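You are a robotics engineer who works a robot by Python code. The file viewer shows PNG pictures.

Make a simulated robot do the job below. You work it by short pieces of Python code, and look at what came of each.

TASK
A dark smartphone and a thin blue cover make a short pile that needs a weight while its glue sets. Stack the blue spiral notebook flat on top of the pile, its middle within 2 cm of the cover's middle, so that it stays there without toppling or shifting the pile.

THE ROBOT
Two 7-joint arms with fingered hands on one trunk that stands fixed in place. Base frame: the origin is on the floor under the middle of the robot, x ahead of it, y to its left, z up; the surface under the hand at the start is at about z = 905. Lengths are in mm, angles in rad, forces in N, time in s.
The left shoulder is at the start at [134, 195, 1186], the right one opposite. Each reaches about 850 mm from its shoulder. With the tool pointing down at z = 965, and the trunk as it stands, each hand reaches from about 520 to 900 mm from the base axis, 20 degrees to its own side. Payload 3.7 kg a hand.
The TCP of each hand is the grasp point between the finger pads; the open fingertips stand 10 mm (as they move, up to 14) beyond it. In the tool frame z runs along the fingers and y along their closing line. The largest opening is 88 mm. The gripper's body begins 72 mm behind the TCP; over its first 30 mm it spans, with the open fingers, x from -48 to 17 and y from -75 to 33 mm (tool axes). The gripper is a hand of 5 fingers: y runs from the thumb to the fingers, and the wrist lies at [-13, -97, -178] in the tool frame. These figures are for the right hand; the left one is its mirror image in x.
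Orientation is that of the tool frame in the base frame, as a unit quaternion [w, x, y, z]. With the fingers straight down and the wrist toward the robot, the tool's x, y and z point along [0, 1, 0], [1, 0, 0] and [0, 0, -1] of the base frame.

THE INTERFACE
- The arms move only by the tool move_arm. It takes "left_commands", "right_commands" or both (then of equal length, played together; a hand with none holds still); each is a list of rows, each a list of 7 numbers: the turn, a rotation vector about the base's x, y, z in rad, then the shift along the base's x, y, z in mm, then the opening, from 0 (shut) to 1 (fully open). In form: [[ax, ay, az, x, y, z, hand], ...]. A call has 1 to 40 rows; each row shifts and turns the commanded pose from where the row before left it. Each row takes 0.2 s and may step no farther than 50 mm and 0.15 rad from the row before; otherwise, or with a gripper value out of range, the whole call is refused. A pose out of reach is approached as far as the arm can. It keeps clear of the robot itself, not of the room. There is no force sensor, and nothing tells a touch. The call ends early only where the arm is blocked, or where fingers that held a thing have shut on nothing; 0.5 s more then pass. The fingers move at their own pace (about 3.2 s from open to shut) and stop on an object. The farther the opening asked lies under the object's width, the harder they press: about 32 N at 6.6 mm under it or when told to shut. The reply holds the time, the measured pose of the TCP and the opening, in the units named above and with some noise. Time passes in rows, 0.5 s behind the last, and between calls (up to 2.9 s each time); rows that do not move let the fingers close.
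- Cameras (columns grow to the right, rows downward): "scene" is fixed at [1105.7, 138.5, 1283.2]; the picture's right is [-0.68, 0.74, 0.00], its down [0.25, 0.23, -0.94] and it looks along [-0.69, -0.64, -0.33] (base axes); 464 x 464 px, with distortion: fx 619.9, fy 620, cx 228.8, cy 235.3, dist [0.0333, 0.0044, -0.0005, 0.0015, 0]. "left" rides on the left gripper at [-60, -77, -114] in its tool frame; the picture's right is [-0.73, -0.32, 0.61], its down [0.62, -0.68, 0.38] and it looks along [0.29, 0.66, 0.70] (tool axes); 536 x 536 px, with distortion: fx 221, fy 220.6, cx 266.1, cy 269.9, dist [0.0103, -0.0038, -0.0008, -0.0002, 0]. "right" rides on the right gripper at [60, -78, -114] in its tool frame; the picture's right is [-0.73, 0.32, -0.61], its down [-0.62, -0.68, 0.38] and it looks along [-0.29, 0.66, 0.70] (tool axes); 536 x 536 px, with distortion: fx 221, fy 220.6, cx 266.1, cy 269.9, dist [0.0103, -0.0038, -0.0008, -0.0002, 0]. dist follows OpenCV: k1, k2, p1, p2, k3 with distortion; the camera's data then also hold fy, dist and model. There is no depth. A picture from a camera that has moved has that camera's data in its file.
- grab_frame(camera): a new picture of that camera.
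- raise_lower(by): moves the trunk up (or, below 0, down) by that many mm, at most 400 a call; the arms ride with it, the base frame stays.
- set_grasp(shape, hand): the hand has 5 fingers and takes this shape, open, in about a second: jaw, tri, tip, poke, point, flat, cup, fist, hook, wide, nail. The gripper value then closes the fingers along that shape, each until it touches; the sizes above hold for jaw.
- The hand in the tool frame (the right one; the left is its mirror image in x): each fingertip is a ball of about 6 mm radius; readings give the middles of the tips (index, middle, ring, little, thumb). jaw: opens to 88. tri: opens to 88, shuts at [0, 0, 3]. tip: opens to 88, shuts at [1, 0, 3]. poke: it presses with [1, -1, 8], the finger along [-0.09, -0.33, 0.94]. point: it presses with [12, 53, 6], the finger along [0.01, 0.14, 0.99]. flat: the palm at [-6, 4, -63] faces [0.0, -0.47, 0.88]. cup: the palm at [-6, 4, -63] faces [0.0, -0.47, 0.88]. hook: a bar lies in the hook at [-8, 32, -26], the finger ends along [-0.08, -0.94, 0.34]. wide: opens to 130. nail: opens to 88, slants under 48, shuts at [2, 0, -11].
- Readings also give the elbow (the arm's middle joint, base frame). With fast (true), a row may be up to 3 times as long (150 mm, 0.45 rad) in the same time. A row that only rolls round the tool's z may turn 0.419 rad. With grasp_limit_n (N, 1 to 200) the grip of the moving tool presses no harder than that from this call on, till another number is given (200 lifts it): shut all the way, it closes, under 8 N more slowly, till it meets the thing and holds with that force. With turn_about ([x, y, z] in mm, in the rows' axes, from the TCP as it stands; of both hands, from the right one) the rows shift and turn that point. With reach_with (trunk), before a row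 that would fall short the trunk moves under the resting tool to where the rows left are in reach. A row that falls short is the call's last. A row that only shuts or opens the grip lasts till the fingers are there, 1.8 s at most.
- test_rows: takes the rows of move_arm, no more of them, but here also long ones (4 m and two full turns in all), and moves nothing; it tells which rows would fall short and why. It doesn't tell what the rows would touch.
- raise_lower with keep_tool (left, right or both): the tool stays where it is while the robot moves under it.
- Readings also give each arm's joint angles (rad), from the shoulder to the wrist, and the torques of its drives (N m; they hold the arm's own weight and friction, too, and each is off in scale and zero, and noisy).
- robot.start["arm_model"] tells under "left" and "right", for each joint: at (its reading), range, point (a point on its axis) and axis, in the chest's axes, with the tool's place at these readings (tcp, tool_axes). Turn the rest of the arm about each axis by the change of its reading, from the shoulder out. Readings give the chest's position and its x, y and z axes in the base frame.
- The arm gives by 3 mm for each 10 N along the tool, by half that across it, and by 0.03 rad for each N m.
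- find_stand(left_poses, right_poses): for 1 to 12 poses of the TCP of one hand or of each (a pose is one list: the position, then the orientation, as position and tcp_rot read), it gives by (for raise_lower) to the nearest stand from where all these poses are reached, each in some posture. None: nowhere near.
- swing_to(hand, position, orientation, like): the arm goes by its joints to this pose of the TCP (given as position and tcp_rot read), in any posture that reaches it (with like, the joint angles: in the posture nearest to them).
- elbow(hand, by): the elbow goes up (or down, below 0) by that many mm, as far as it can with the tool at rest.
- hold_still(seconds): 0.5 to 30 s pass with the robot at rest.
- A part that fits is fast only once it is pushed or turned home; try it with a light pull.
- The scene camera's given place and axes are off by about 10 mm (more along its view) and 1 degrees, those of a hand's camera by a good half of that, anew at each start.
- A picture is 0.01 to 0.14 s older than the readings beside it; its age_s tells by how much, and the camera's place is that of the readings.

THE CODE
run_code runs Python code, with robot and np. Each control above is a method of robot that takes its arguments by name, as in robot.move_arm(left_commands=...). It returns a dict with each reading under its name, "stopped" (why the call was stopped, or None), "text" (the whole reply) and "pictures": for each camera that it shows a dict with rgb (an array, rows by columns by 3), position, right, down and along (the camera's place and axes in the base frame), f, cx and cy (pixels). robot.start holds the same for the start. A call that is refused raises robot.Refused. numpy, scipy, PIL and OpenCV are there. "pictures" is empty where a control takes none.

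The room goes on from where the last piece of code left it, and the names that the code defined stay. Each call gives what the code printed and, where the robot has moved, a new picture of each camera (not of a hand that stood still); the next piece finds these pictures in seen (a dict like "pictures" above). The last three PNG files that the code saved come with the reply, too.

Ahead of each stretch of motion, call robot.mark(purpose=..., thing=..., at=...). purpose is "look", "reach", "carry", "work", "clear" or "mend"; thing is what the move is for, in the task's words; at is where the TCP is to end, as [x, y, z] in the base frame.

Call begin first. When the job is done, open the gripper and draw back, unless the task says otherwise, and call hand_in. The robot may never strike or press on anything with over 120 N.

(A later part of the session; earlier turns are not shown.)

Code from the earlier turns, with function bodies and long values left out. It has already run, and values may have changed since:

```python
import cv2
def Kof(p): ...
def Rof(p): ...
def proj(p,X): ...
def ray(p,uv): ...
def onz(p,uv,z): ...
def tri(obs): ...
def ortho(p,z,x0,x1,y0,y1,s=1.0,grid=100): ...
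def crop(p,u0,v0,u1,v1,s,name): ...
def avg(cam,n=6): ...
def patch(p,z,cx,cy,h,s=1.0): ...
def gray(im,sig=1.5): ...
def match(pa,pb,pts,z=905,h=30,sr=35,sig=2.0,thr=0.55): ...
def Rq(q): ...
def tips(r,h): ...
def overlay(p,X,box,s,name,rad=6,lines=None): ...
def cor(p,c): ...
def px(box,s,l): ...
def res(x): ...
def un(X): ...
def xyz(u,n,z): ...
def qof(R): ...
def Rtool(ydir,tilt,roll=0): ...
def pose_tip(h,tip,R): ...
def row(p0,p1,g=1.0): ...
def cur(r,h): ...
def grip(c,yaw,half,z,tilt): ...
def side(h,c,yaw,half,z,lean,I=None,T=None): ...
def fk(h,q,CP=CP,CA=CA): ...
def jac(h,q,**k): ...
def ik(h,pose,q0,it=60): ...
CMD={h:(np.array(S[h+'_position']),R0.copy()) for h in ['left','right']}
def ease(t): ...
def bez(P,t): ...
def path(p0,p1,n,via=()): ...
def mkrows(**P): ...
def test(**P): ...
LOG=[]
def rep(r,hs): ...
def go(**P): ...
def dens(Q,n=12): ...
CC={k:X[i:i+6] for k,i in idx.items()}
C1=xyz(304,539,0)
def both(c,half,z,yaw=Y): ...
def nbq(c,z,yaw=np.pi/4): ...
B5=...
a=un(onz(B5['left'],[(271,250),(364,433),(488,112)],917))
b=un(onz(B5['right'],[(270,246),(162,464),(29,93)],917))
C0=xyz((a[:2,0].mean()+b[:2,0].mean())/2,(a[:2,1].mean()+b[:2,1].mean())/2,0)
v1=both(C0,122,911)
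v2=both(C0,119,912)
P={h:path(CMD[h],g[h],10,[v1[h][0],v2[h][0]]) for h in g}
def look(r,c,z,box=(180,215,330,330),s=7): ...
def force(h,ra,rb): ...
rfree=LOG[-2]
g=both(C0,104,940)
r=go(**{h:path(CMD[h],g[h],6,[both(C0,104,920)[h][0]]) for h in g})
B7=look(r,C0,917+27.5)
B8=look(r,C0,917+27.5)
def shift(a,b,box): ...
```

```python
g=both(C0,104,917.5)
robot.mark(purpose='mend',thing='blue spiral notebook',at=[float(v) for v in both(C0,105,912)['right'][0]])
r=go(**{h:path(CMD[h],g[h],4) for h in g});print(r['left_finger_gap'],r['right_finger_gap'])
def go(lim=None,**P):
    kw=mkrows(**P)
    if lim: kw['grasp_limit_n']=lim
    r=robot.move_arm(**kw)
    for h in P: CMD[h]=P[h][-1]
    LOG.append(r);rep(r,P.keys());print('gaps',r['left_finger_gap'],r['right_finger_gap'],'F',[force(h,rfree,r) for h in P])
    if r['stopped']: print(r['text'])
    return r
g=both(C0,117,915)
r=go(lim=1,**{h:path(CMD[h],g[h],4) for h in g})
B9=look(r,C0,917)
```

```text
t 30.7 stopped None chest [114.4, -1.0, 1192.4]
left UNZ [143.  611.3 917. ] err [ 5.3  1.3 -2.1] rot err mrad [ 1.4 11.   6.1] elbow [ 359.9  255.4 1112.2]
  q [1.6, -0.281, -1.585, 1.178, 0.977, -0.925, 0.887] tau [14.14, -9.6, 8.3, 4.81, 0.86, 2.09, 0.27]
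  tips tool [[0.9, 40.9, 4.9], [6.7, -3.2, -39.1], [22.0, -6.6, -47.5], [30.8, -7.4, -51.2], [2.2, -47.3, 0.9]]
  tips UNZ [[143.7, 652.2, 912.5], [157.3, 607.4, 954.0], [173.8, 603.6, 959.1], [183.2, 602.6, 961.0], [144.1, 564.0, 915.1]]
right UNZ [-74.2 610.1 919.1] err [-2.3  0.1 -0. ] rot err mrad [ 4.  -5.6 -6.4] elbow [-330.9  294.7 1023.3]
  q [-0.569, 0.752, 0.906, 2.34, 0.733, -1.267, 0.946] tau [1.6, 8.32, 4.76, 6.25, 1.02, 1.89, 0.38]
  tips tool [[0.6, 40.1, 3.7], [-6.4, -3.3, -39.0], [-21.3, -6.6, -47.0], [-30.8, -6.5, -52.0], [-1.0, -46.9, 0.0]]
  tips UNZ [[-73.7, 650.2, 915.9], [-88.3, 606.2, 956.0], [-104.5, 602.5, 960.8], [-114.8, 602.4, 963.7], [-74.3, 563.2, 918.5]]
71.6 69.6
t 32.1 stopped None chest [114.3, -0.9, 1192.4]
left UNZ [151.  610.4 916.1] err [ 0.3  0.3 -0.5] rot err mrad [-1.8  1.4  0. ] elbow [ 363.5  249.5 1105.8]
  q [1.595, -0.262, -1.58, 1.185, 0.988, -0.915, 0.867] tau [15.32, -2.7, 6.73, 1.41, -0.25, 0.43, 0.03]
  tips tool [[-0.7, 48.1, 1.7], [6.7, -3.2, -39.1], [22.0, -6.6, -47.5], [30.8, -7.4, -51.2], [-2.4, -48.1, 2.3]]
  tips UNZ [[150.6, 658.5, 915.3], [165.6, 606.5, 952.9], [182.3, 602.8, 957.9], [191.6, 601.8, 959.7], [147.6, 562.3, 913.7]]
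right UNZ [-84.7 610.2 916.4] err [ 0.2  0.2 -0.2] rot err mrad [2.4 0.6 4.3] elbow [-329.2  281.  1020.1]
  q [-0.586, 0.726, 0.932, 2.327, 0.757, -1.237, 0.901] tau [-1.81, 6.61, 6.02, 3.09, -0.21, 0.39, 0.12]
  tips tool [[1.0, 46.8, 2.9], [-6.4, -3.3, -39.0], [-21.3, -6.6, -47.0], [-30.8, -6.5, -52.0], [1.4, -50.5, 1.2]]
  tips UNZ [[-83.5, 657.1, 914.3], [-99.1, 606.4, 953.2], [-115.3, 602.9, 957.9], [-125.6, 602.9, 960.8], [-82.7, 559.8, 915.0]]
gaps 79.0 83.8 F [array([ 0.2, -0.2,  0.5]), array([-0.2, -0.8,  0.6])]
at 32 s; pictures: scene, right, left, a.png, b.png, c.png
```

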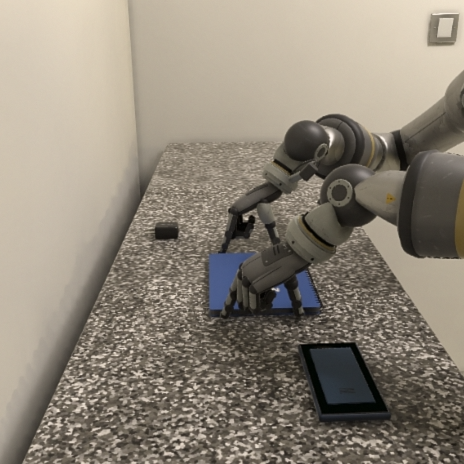

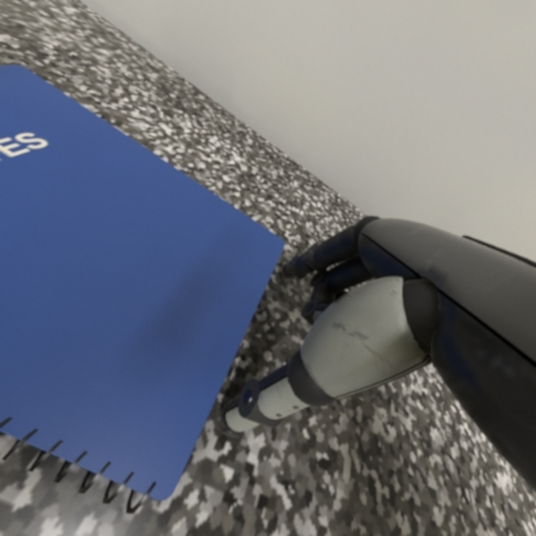

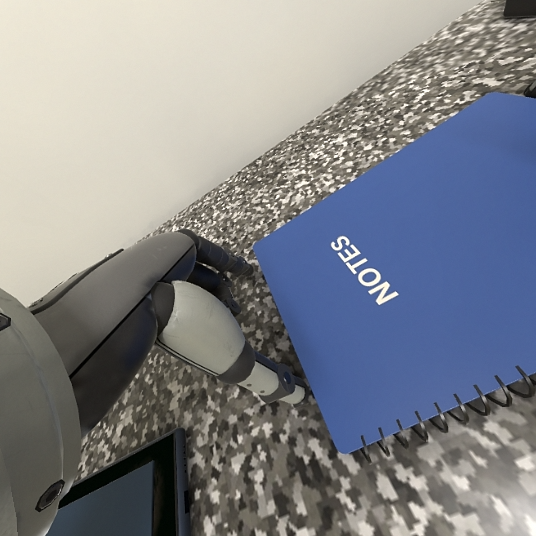

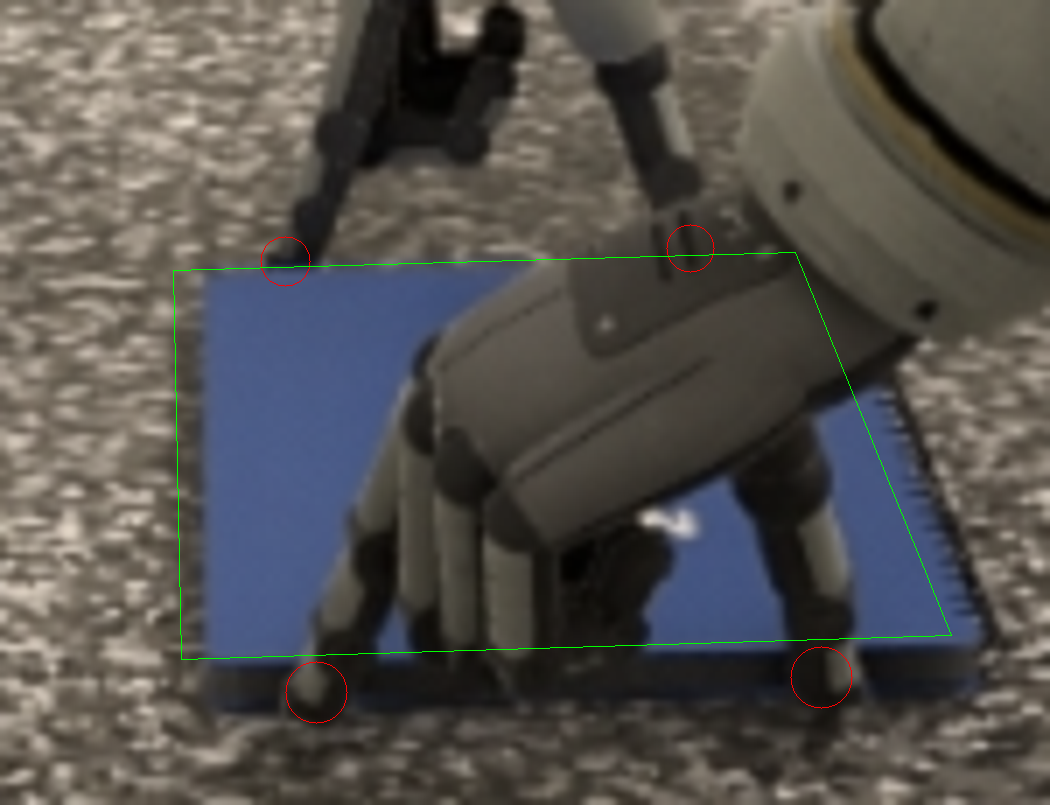

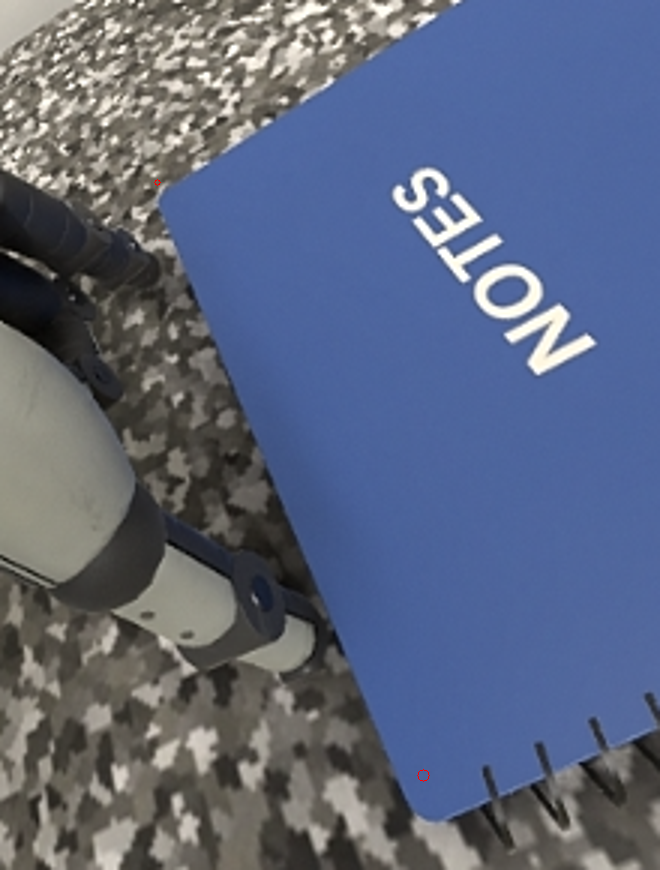

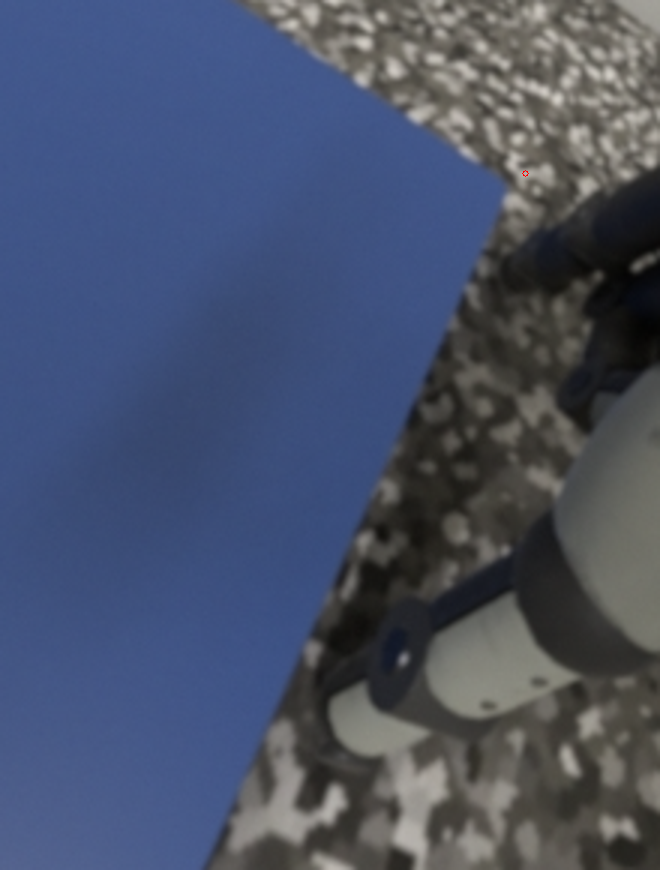

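```python
a=un(onz(B9['left'],[(252,244),(340,457),(496,91)],917));b=un(onz(B9['right'],[(286,240),(164,503),(18,63)],917));print(a,b)
C0=xyz((a[:2,0].mean()+b[:2,0].mean())/2,(a[:2,1].mean()+b[:2,1].mean())/2,0);print(un(C0))
assert np.linalg.norm(un(C0)[:2]-[34.5,604])<4
g=both(C0,104.5,912.3)
r=go(lim=1,**{h:path(CMD[h],g[h],6,[both(C0,117,912.3)[h][0]]*2) for h in g})
B10=look(r,C0,917)
```

```text
[[139.2 679.7 917. ]
 [141.5 530.3 917. ]
 [-68.9 673.9 917. ]] [[-69.5 677.9 917. ]
 [-67.4 527.8 917. ]
 [141.3 678.9 917. ]]
[ 36.  603.9   0. ]
t 33.9 stopped None chest [114.0, -0.8, 1192.4]
left UNZ [143.  604.2 913.3] err [ 1.7  0.2 -0.6] rot err mrad [ 1.2  4.7 -0.2] elbow [ 367.4  253.4 1104.2]
  q [1.588, -0.258, -1.585, 1.216, 0.958, -0.929, 0.902] tau [14.79, -7.29, 7.07, 3.38, 0.41, 1.17, 0.17]
  tips tool [[0.9, 49.1, 1.4], [6.7, -3.2, -39.1], [22.0, -6.6, -47.5], [30.8, -7.4, -51.2], [4.1, -50.1, 0.4]]
  tips UNZ [[144.3, 653.3, 912.3], [157.5, 600.4, 950.2], [174.2, 596.7, 955.3], [183.5, 595.8, 957.1], [146.3, 554.1, 911.5]]
right UNZ [-71.1 604.3 913.3] err [-1.7  0.3 -0.6] rot err mrad [ 7.7  0.3 -4.1] elbow [-328.4  287.1 1015.8]
  q [-0.565, 0.735, 0.885, 2.356, 0.714, -1.264, 0.949] tau [0.2, 7.87, 4.32, 4.8, 0.66, 1.41, 0.21]
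  tips tool [[-2.1, 46.5, 1.8], [-6.4, -3.3, -39.0], [-21.3, -6.6, -47.0], [-30.8, -6.5, -52.0], [-3.2, -49.8, 0.6]]
  tips UNZ [[-73.6, 650.8, 911.3], [-85.5, 600.6, 950.1], [-101.6, 597.0, 954.8], [-112.0, 596.9, 957.7], [-73.3, 554.5, 911.8]]
gaps 85.3 80.1 F [array([-5.1, -0.2,  0.8]), array([ 6.9,  0.2, -0.8])]
at 34 s; pictures: scene, right, left, a.png, b.png, c.png
```

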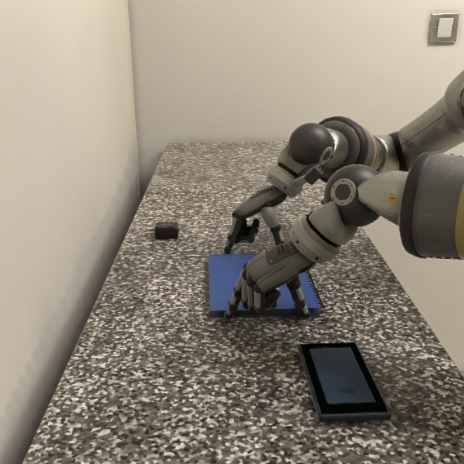

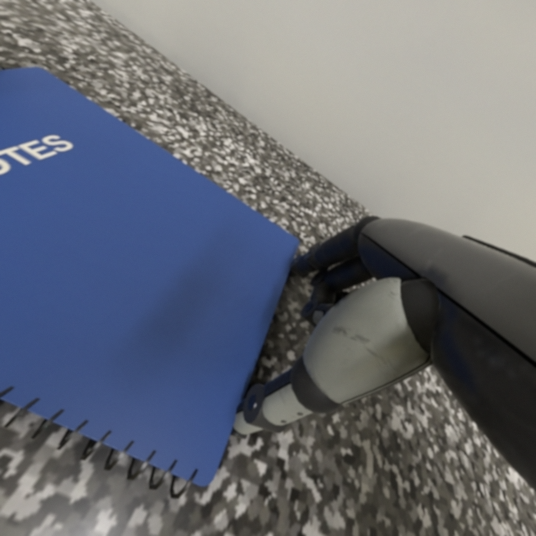

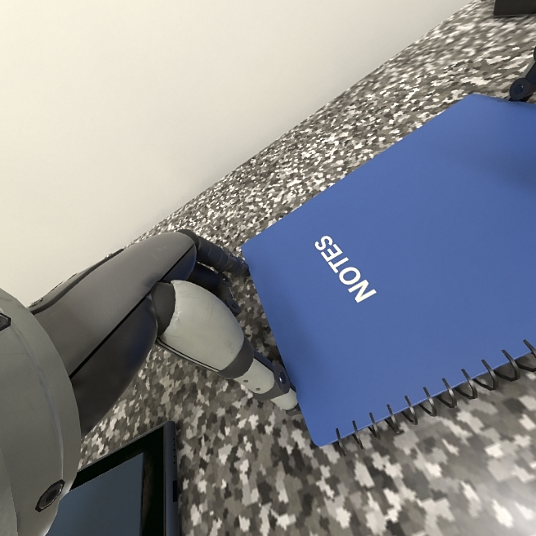

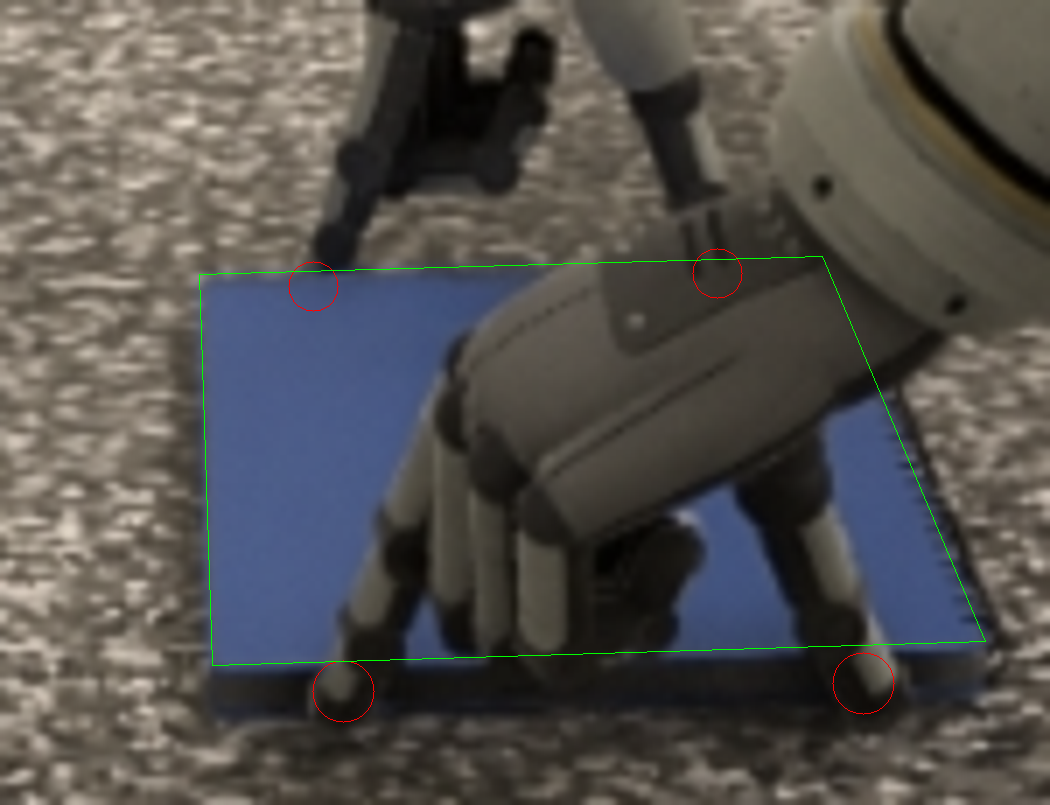

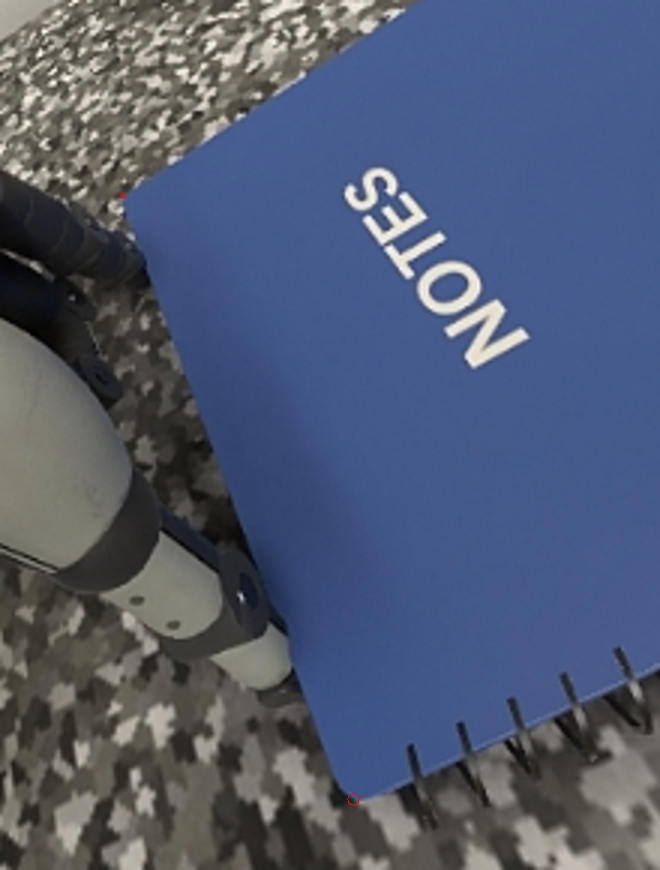

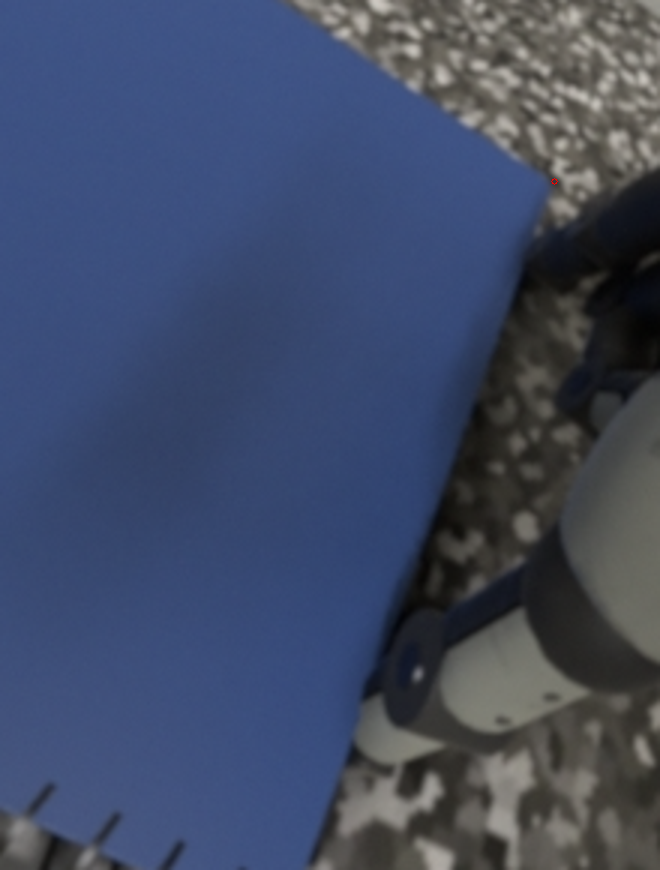

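```python
B11=look(r,C0,917)
print(shift(B10['left'],B11['left'],(305,230,395,320)),shift(B10['right'],B11['right'],(0,125,80,190)))
print('thumbs',shift(B10['left'],B11['left'],(240,365,290,405)),shift(B10['right'],B11['right'],(245,390,310,435)))
```

```text
[3.4000000953674316, -0.4399999976158142] [-5.309999942779541, -3.859999895095825]
thumbs [3.8299999237060547, 1.409999966621399] [-0.9900000095367432, -2.7899999618530273]
at 36 s; pictures: a.png, b.png, c.png
```

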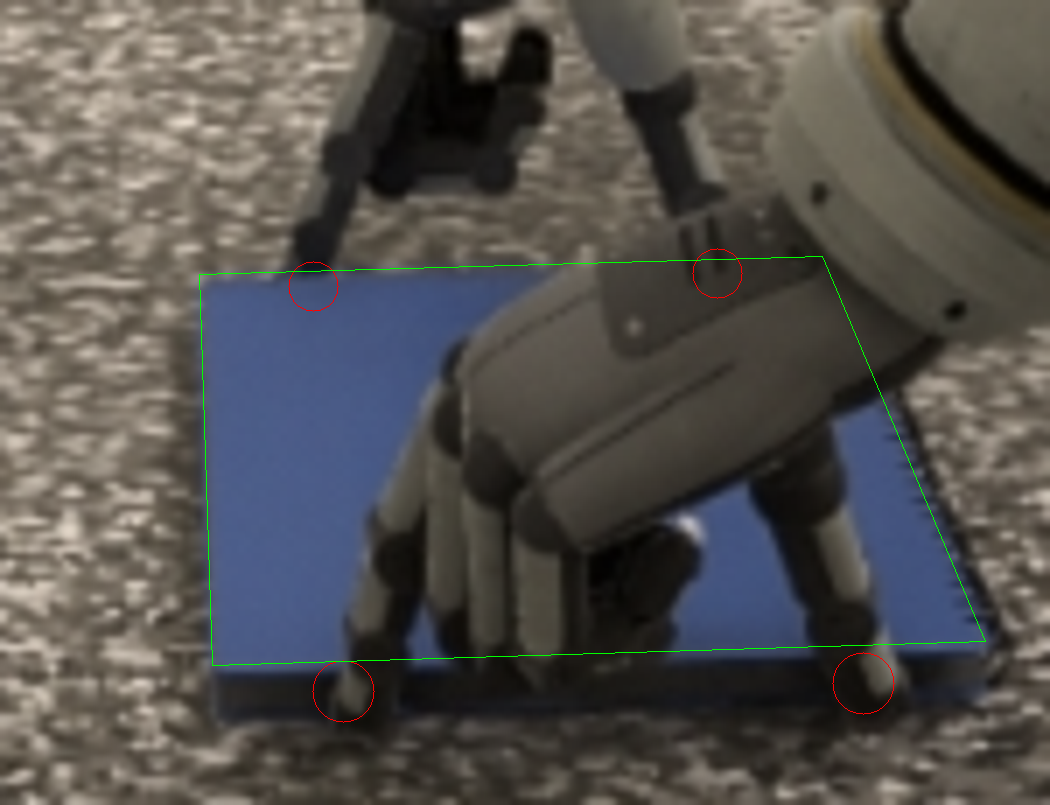

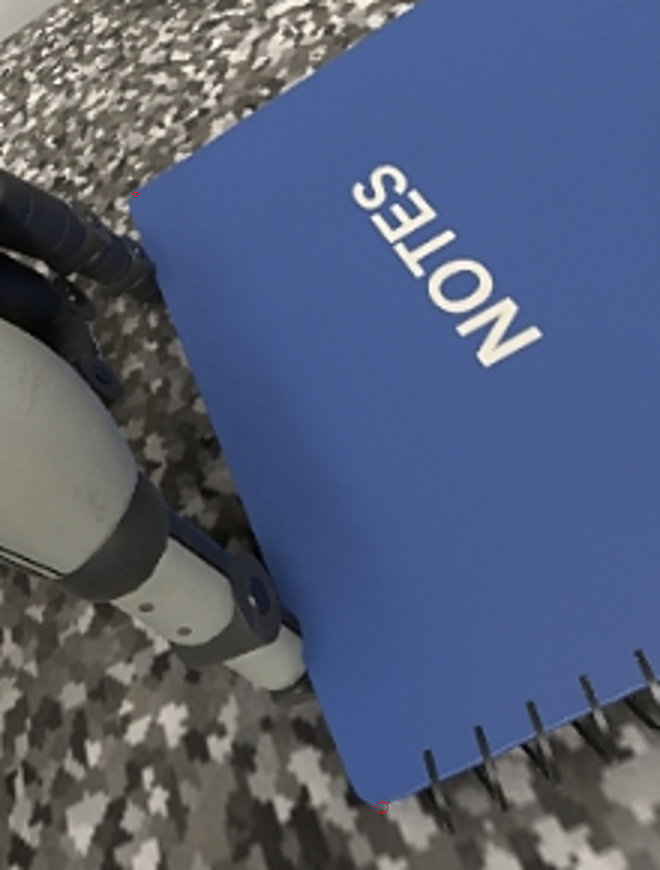

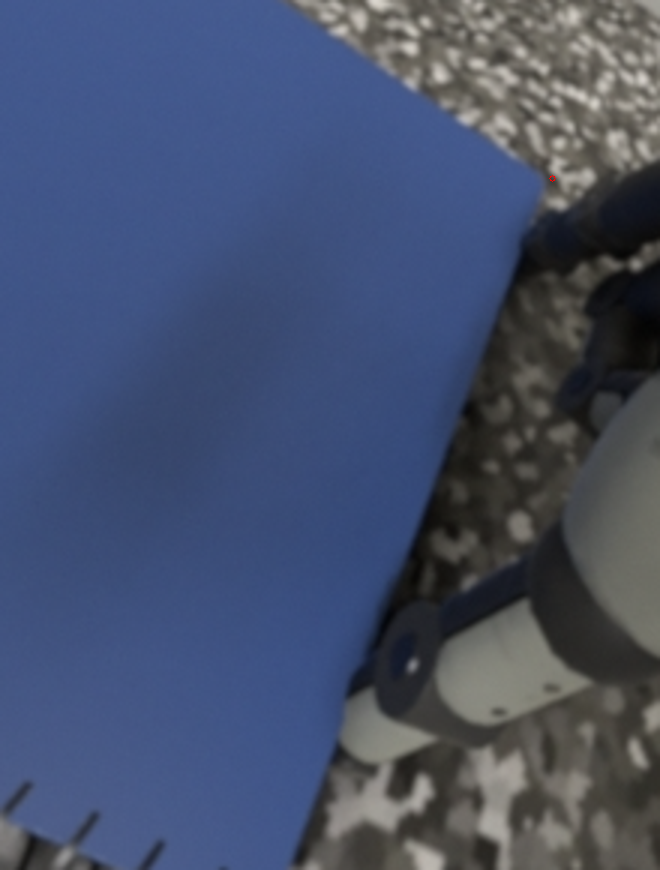

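```python
def cmp(Ba,Bb):
    print('text',shift(Ba['left'],Bb['left'],(305,230,395,320)),shift(Ba['right'],Bb['right'],(0,125,80,190)))
    print('thumbs',shift(Ba['left'],Bb['left'],(240,365,290,405)),shift(Ba['right'],Bb['right'],(245,390,310,435)))
    for h in ['left','right']: print(h,'cam moved',un(Bb[h]['position']-Ba[h]['position']))
B12=look(r,C0,917)
cmp(B10,B11);cmp(B11,B12)
```

```text
text [3.4000000953674316, -0.4399999976158142] [-5.309999942779541, -3.859999895095825]
thumbs [3.8299999237060547, 1.409999966621399] [-0.9900000095367432, -2.7899999618530273]
left cam moved [3.4 1.8 0.2]
right cam moved [-0.9 -1.5 -0.3]
text [1.0399999618530273, -0.41999998688697815] [-2.5199999809265137, 4.039999961853027]
thumbs [0.009999999776482582, 1.2200000286102295] [9.229999542236328, 7.389999866485596]
left cam moved [-0.2 -2.8 -1.1]
right cam moved [ 1.8  1.  -0.2]
at 38 s; pictures: a.png, b.png, c.png
```

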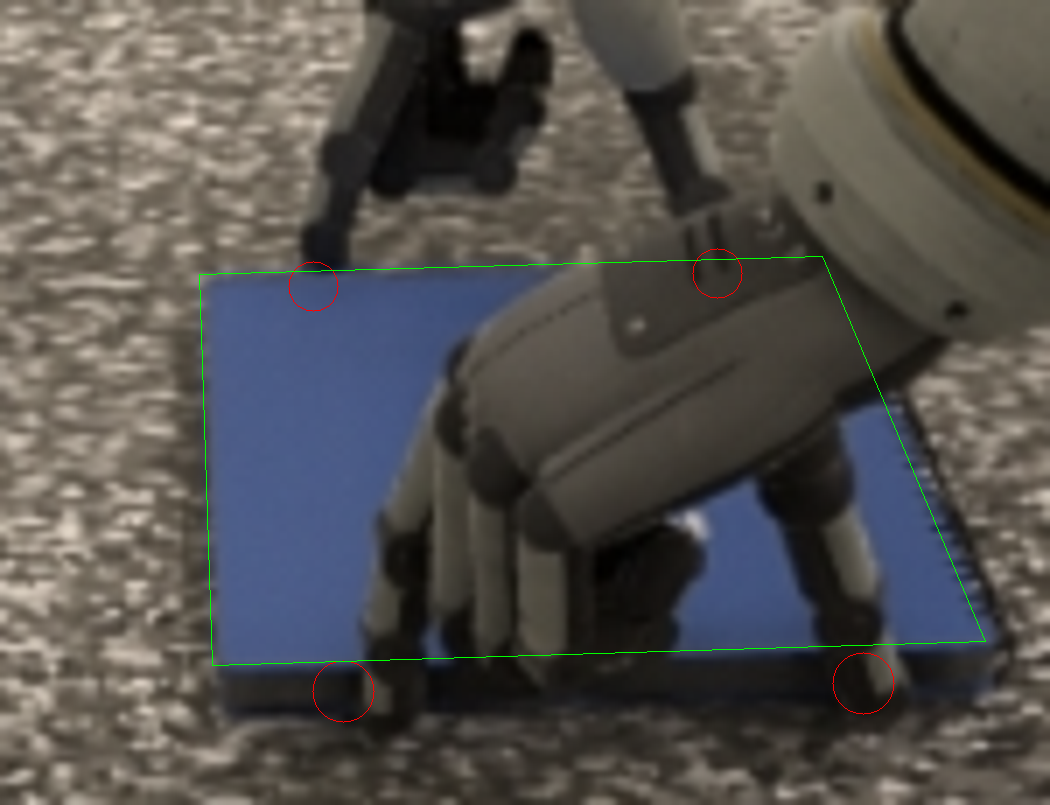

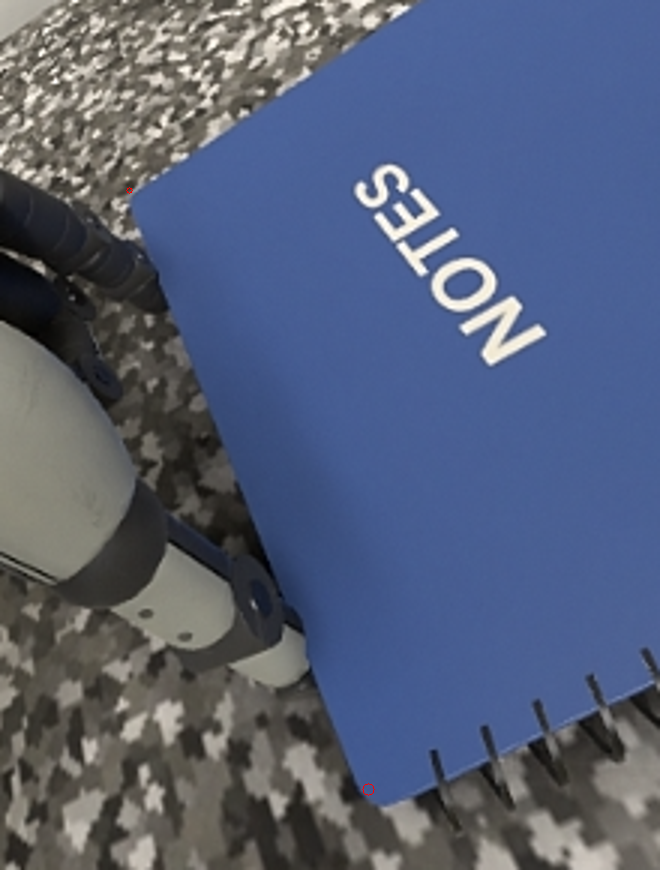

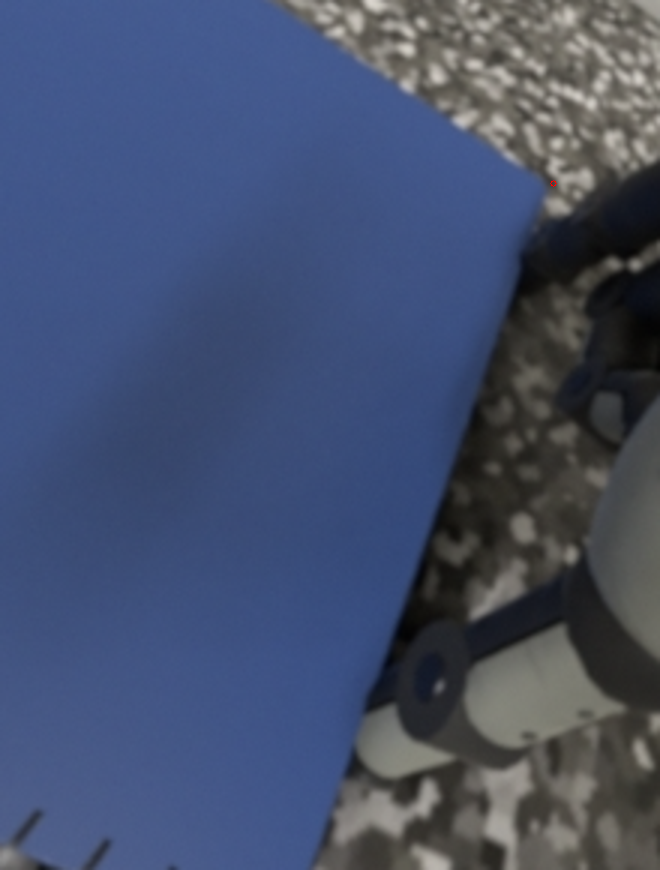

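```python
B13=look(r,C0,917)
cmp(B12,B13)
```

```text
text [-1.559999942779541, -1.649999976158142] [-0.9599999785423279, -2.450000047683716]
thumbs [-1.6699999570846558, 4.260000228881836] [-0.5899999737739563, 0.2199999988079071]
left cam moved [ 0.6 -0.1 -0.1]
right cam moved [-1.4  1.1 -0.3]
at 41 s; pictures: a.png, b.png, c.png
```

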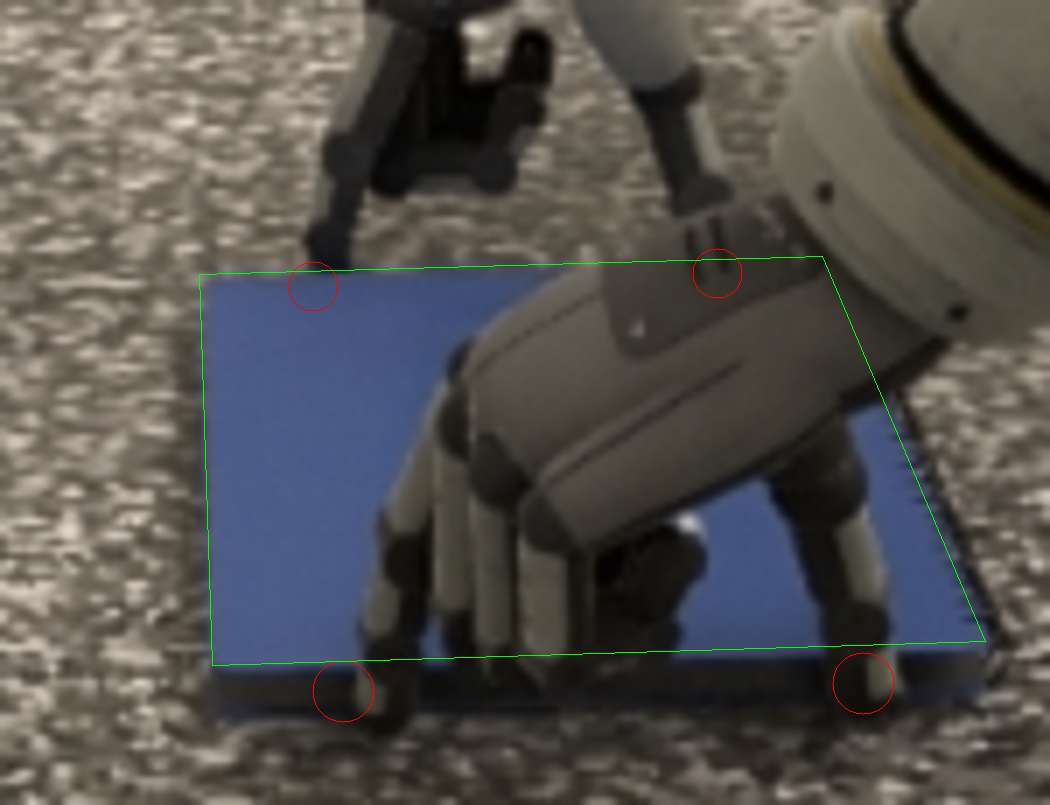

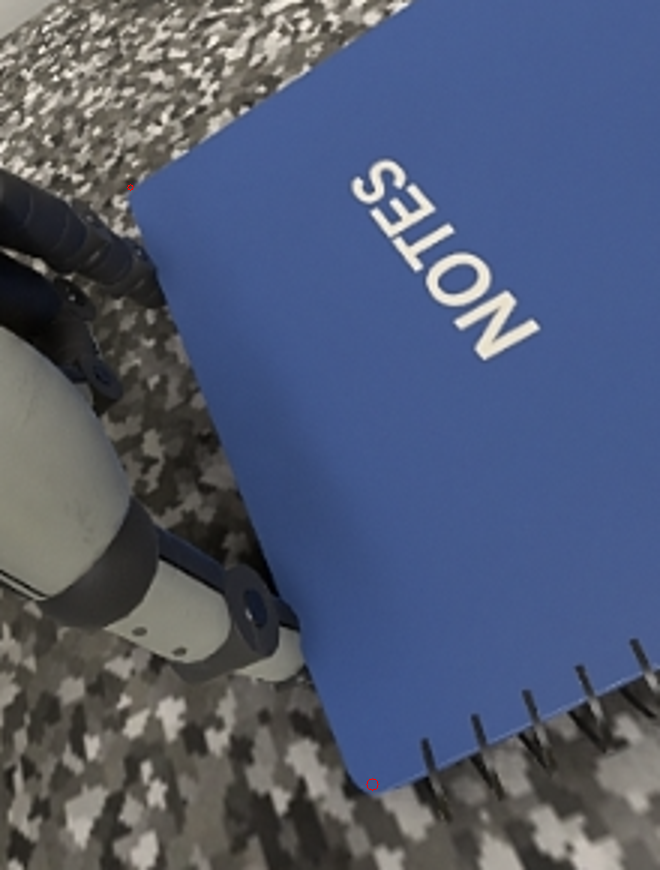

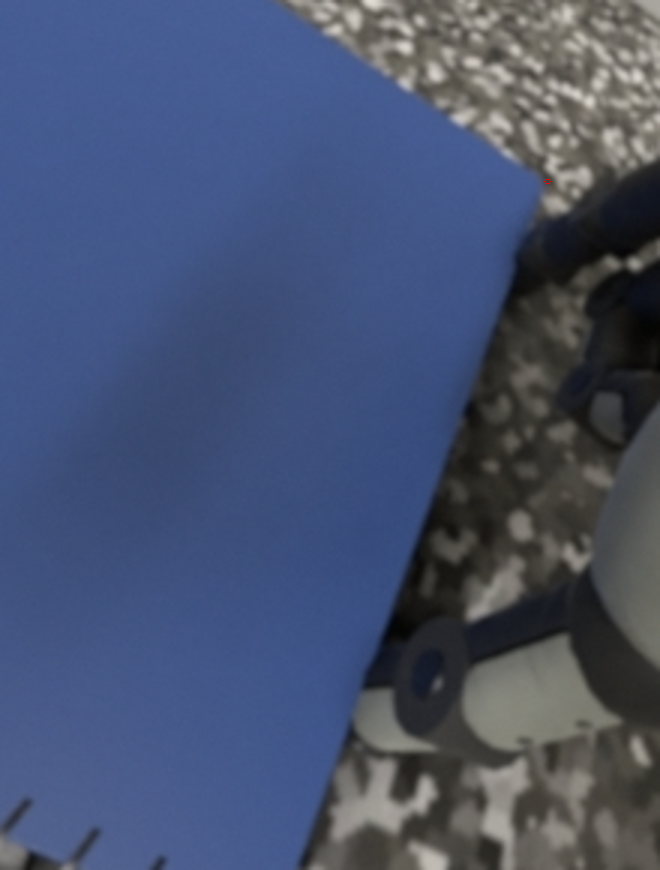

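```python
B14=look(r,C0,917)
cmp(B13,B14)
```

```text
text [-1.8300000429153442, 0.23000000417232513] [2.430000066757202, 0.8799999952316284]
thumbs [-5.300000190734863, 1.8700000047683716] [-7.880000114440918, 0.8500000238418579]
left cam moved [-0.7  0.1  0. ]
right cam moved [0.2 0.2 0.7]
at 43 s; pictures: a.png, b.png, c.png
```

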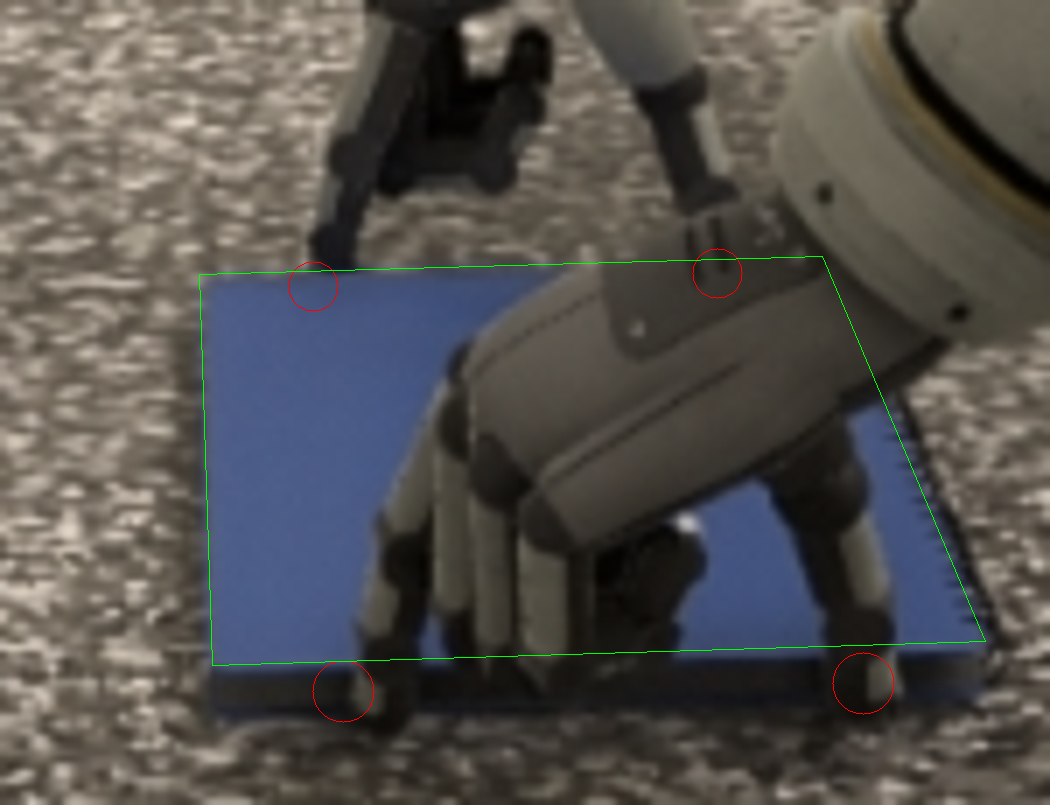

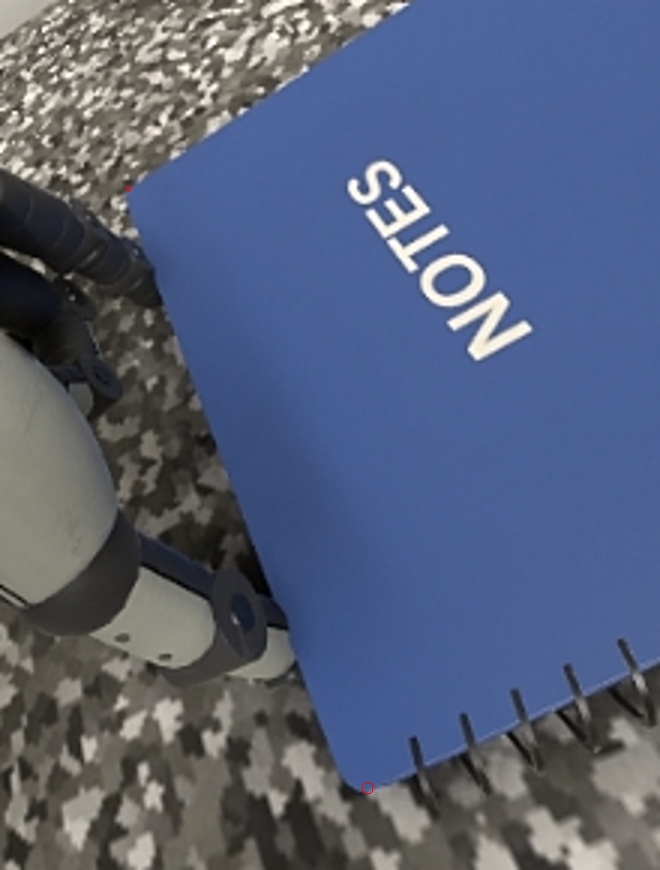

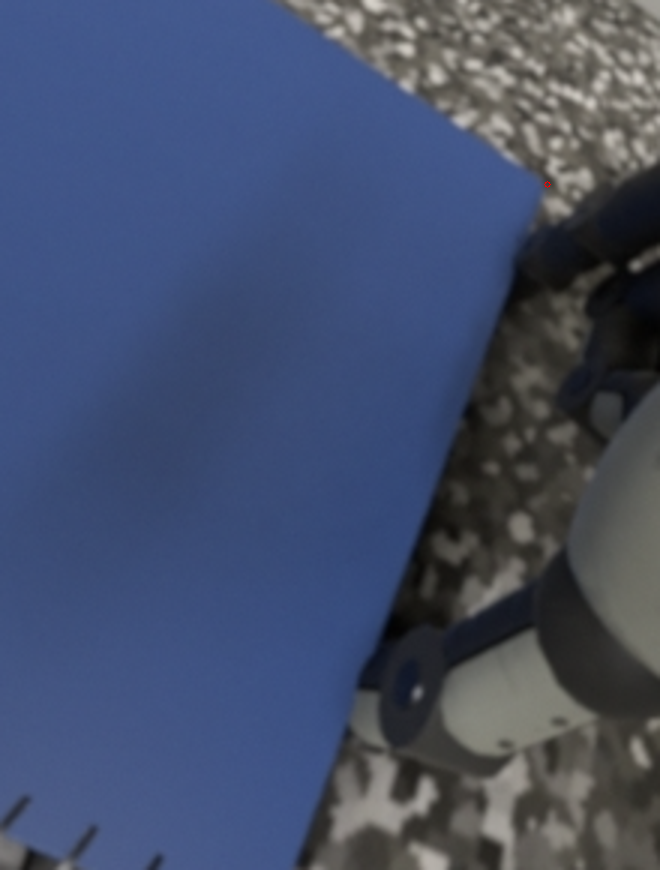

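```python
r=robot.hold_still(seconds=0.5);rep(r,['left','right']);print([force(h,rfree,r) for h in ['left','right']],r['left_finger_gap'],r['right_finger_gap'])
B15=look(r,C0,917)
cmp(B14,B15)
```

```text
t 45.3 stopped None chest [114.3, -0.9, 1192.4]
left UNZ [146.9 604.9 912.9] err [ 5.6  0.9 -1. ] rot err mrad [0.3 8.4 6.2] elbow [ 368.8  253.2 1103.2]
  q [1.588, -0.257, -1.587, 1.216, 0.955, -0.932, 0.904] tau [13.14, -10.23, 7.55, 5.03, 0.95, 1.73, 0.23]
  tips tool [[-0.7, 41.3, 4.9], [6.7, -3.2, -39.1], [22.0, -6.6, -47.5], [30.8, -7.4, -51.2], [3.2, -47.9, 1.0]]
  tips UNZ [[146.1, 646.2, 908.8], [161.2, 600.9, 949.8], [177.8, 597.1, 955.0], [187.2, 596.1, 956.8], [149.0, 556.9, 910.7]]
right UNZ [-71.1 604.5 913.8] err [-1.7  0.5 -0.1] rot err mrad [ 5.3 -3.  -8.9] elbow [-324.2  291.3 1017.9]
  q [-0.565, 0.733, 0.885, 2.356, 0.705, -1.264, 0.953] tau [0.18, 7.96, 3.37, 5.78, 1.2, 1.49, 0.25]
  tips tool [[0.2, 42.7, 3.0], [-6.4, -3.3, -39.0], [-21.3, -6.6, -47.0], [-30.8, -6.5, -52.0], [-1.2, -46.8, 0.5]]
  tips UNZ [[-71.2, 647.2, 911.2], [-85.2, 600.6, 950.6], [-101.4, 596.9, 955.4], [-111.7, 596.8, 958.3], [-71.1, 557.7, 912.7]]
[array([-9.3, -0.4,  0.7]), array([ 8.9, -1.8, -1. ])] 71.4 70.6
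text [1.3200000524520874, 2.109999895095825] [-0.8799999952316284, -0.5699999928474426]
thumbs [1.8300000429153442, 1.5399999618530273] [-1.5199999809265137, 0.8999999761581421]
left cam moved [-1.2  1.8  0.3]
right cam moved [ 0.5 -0.2 -0.1]
at 46 s; pictures: scene, right, left, a.png, b.png, c.png
```

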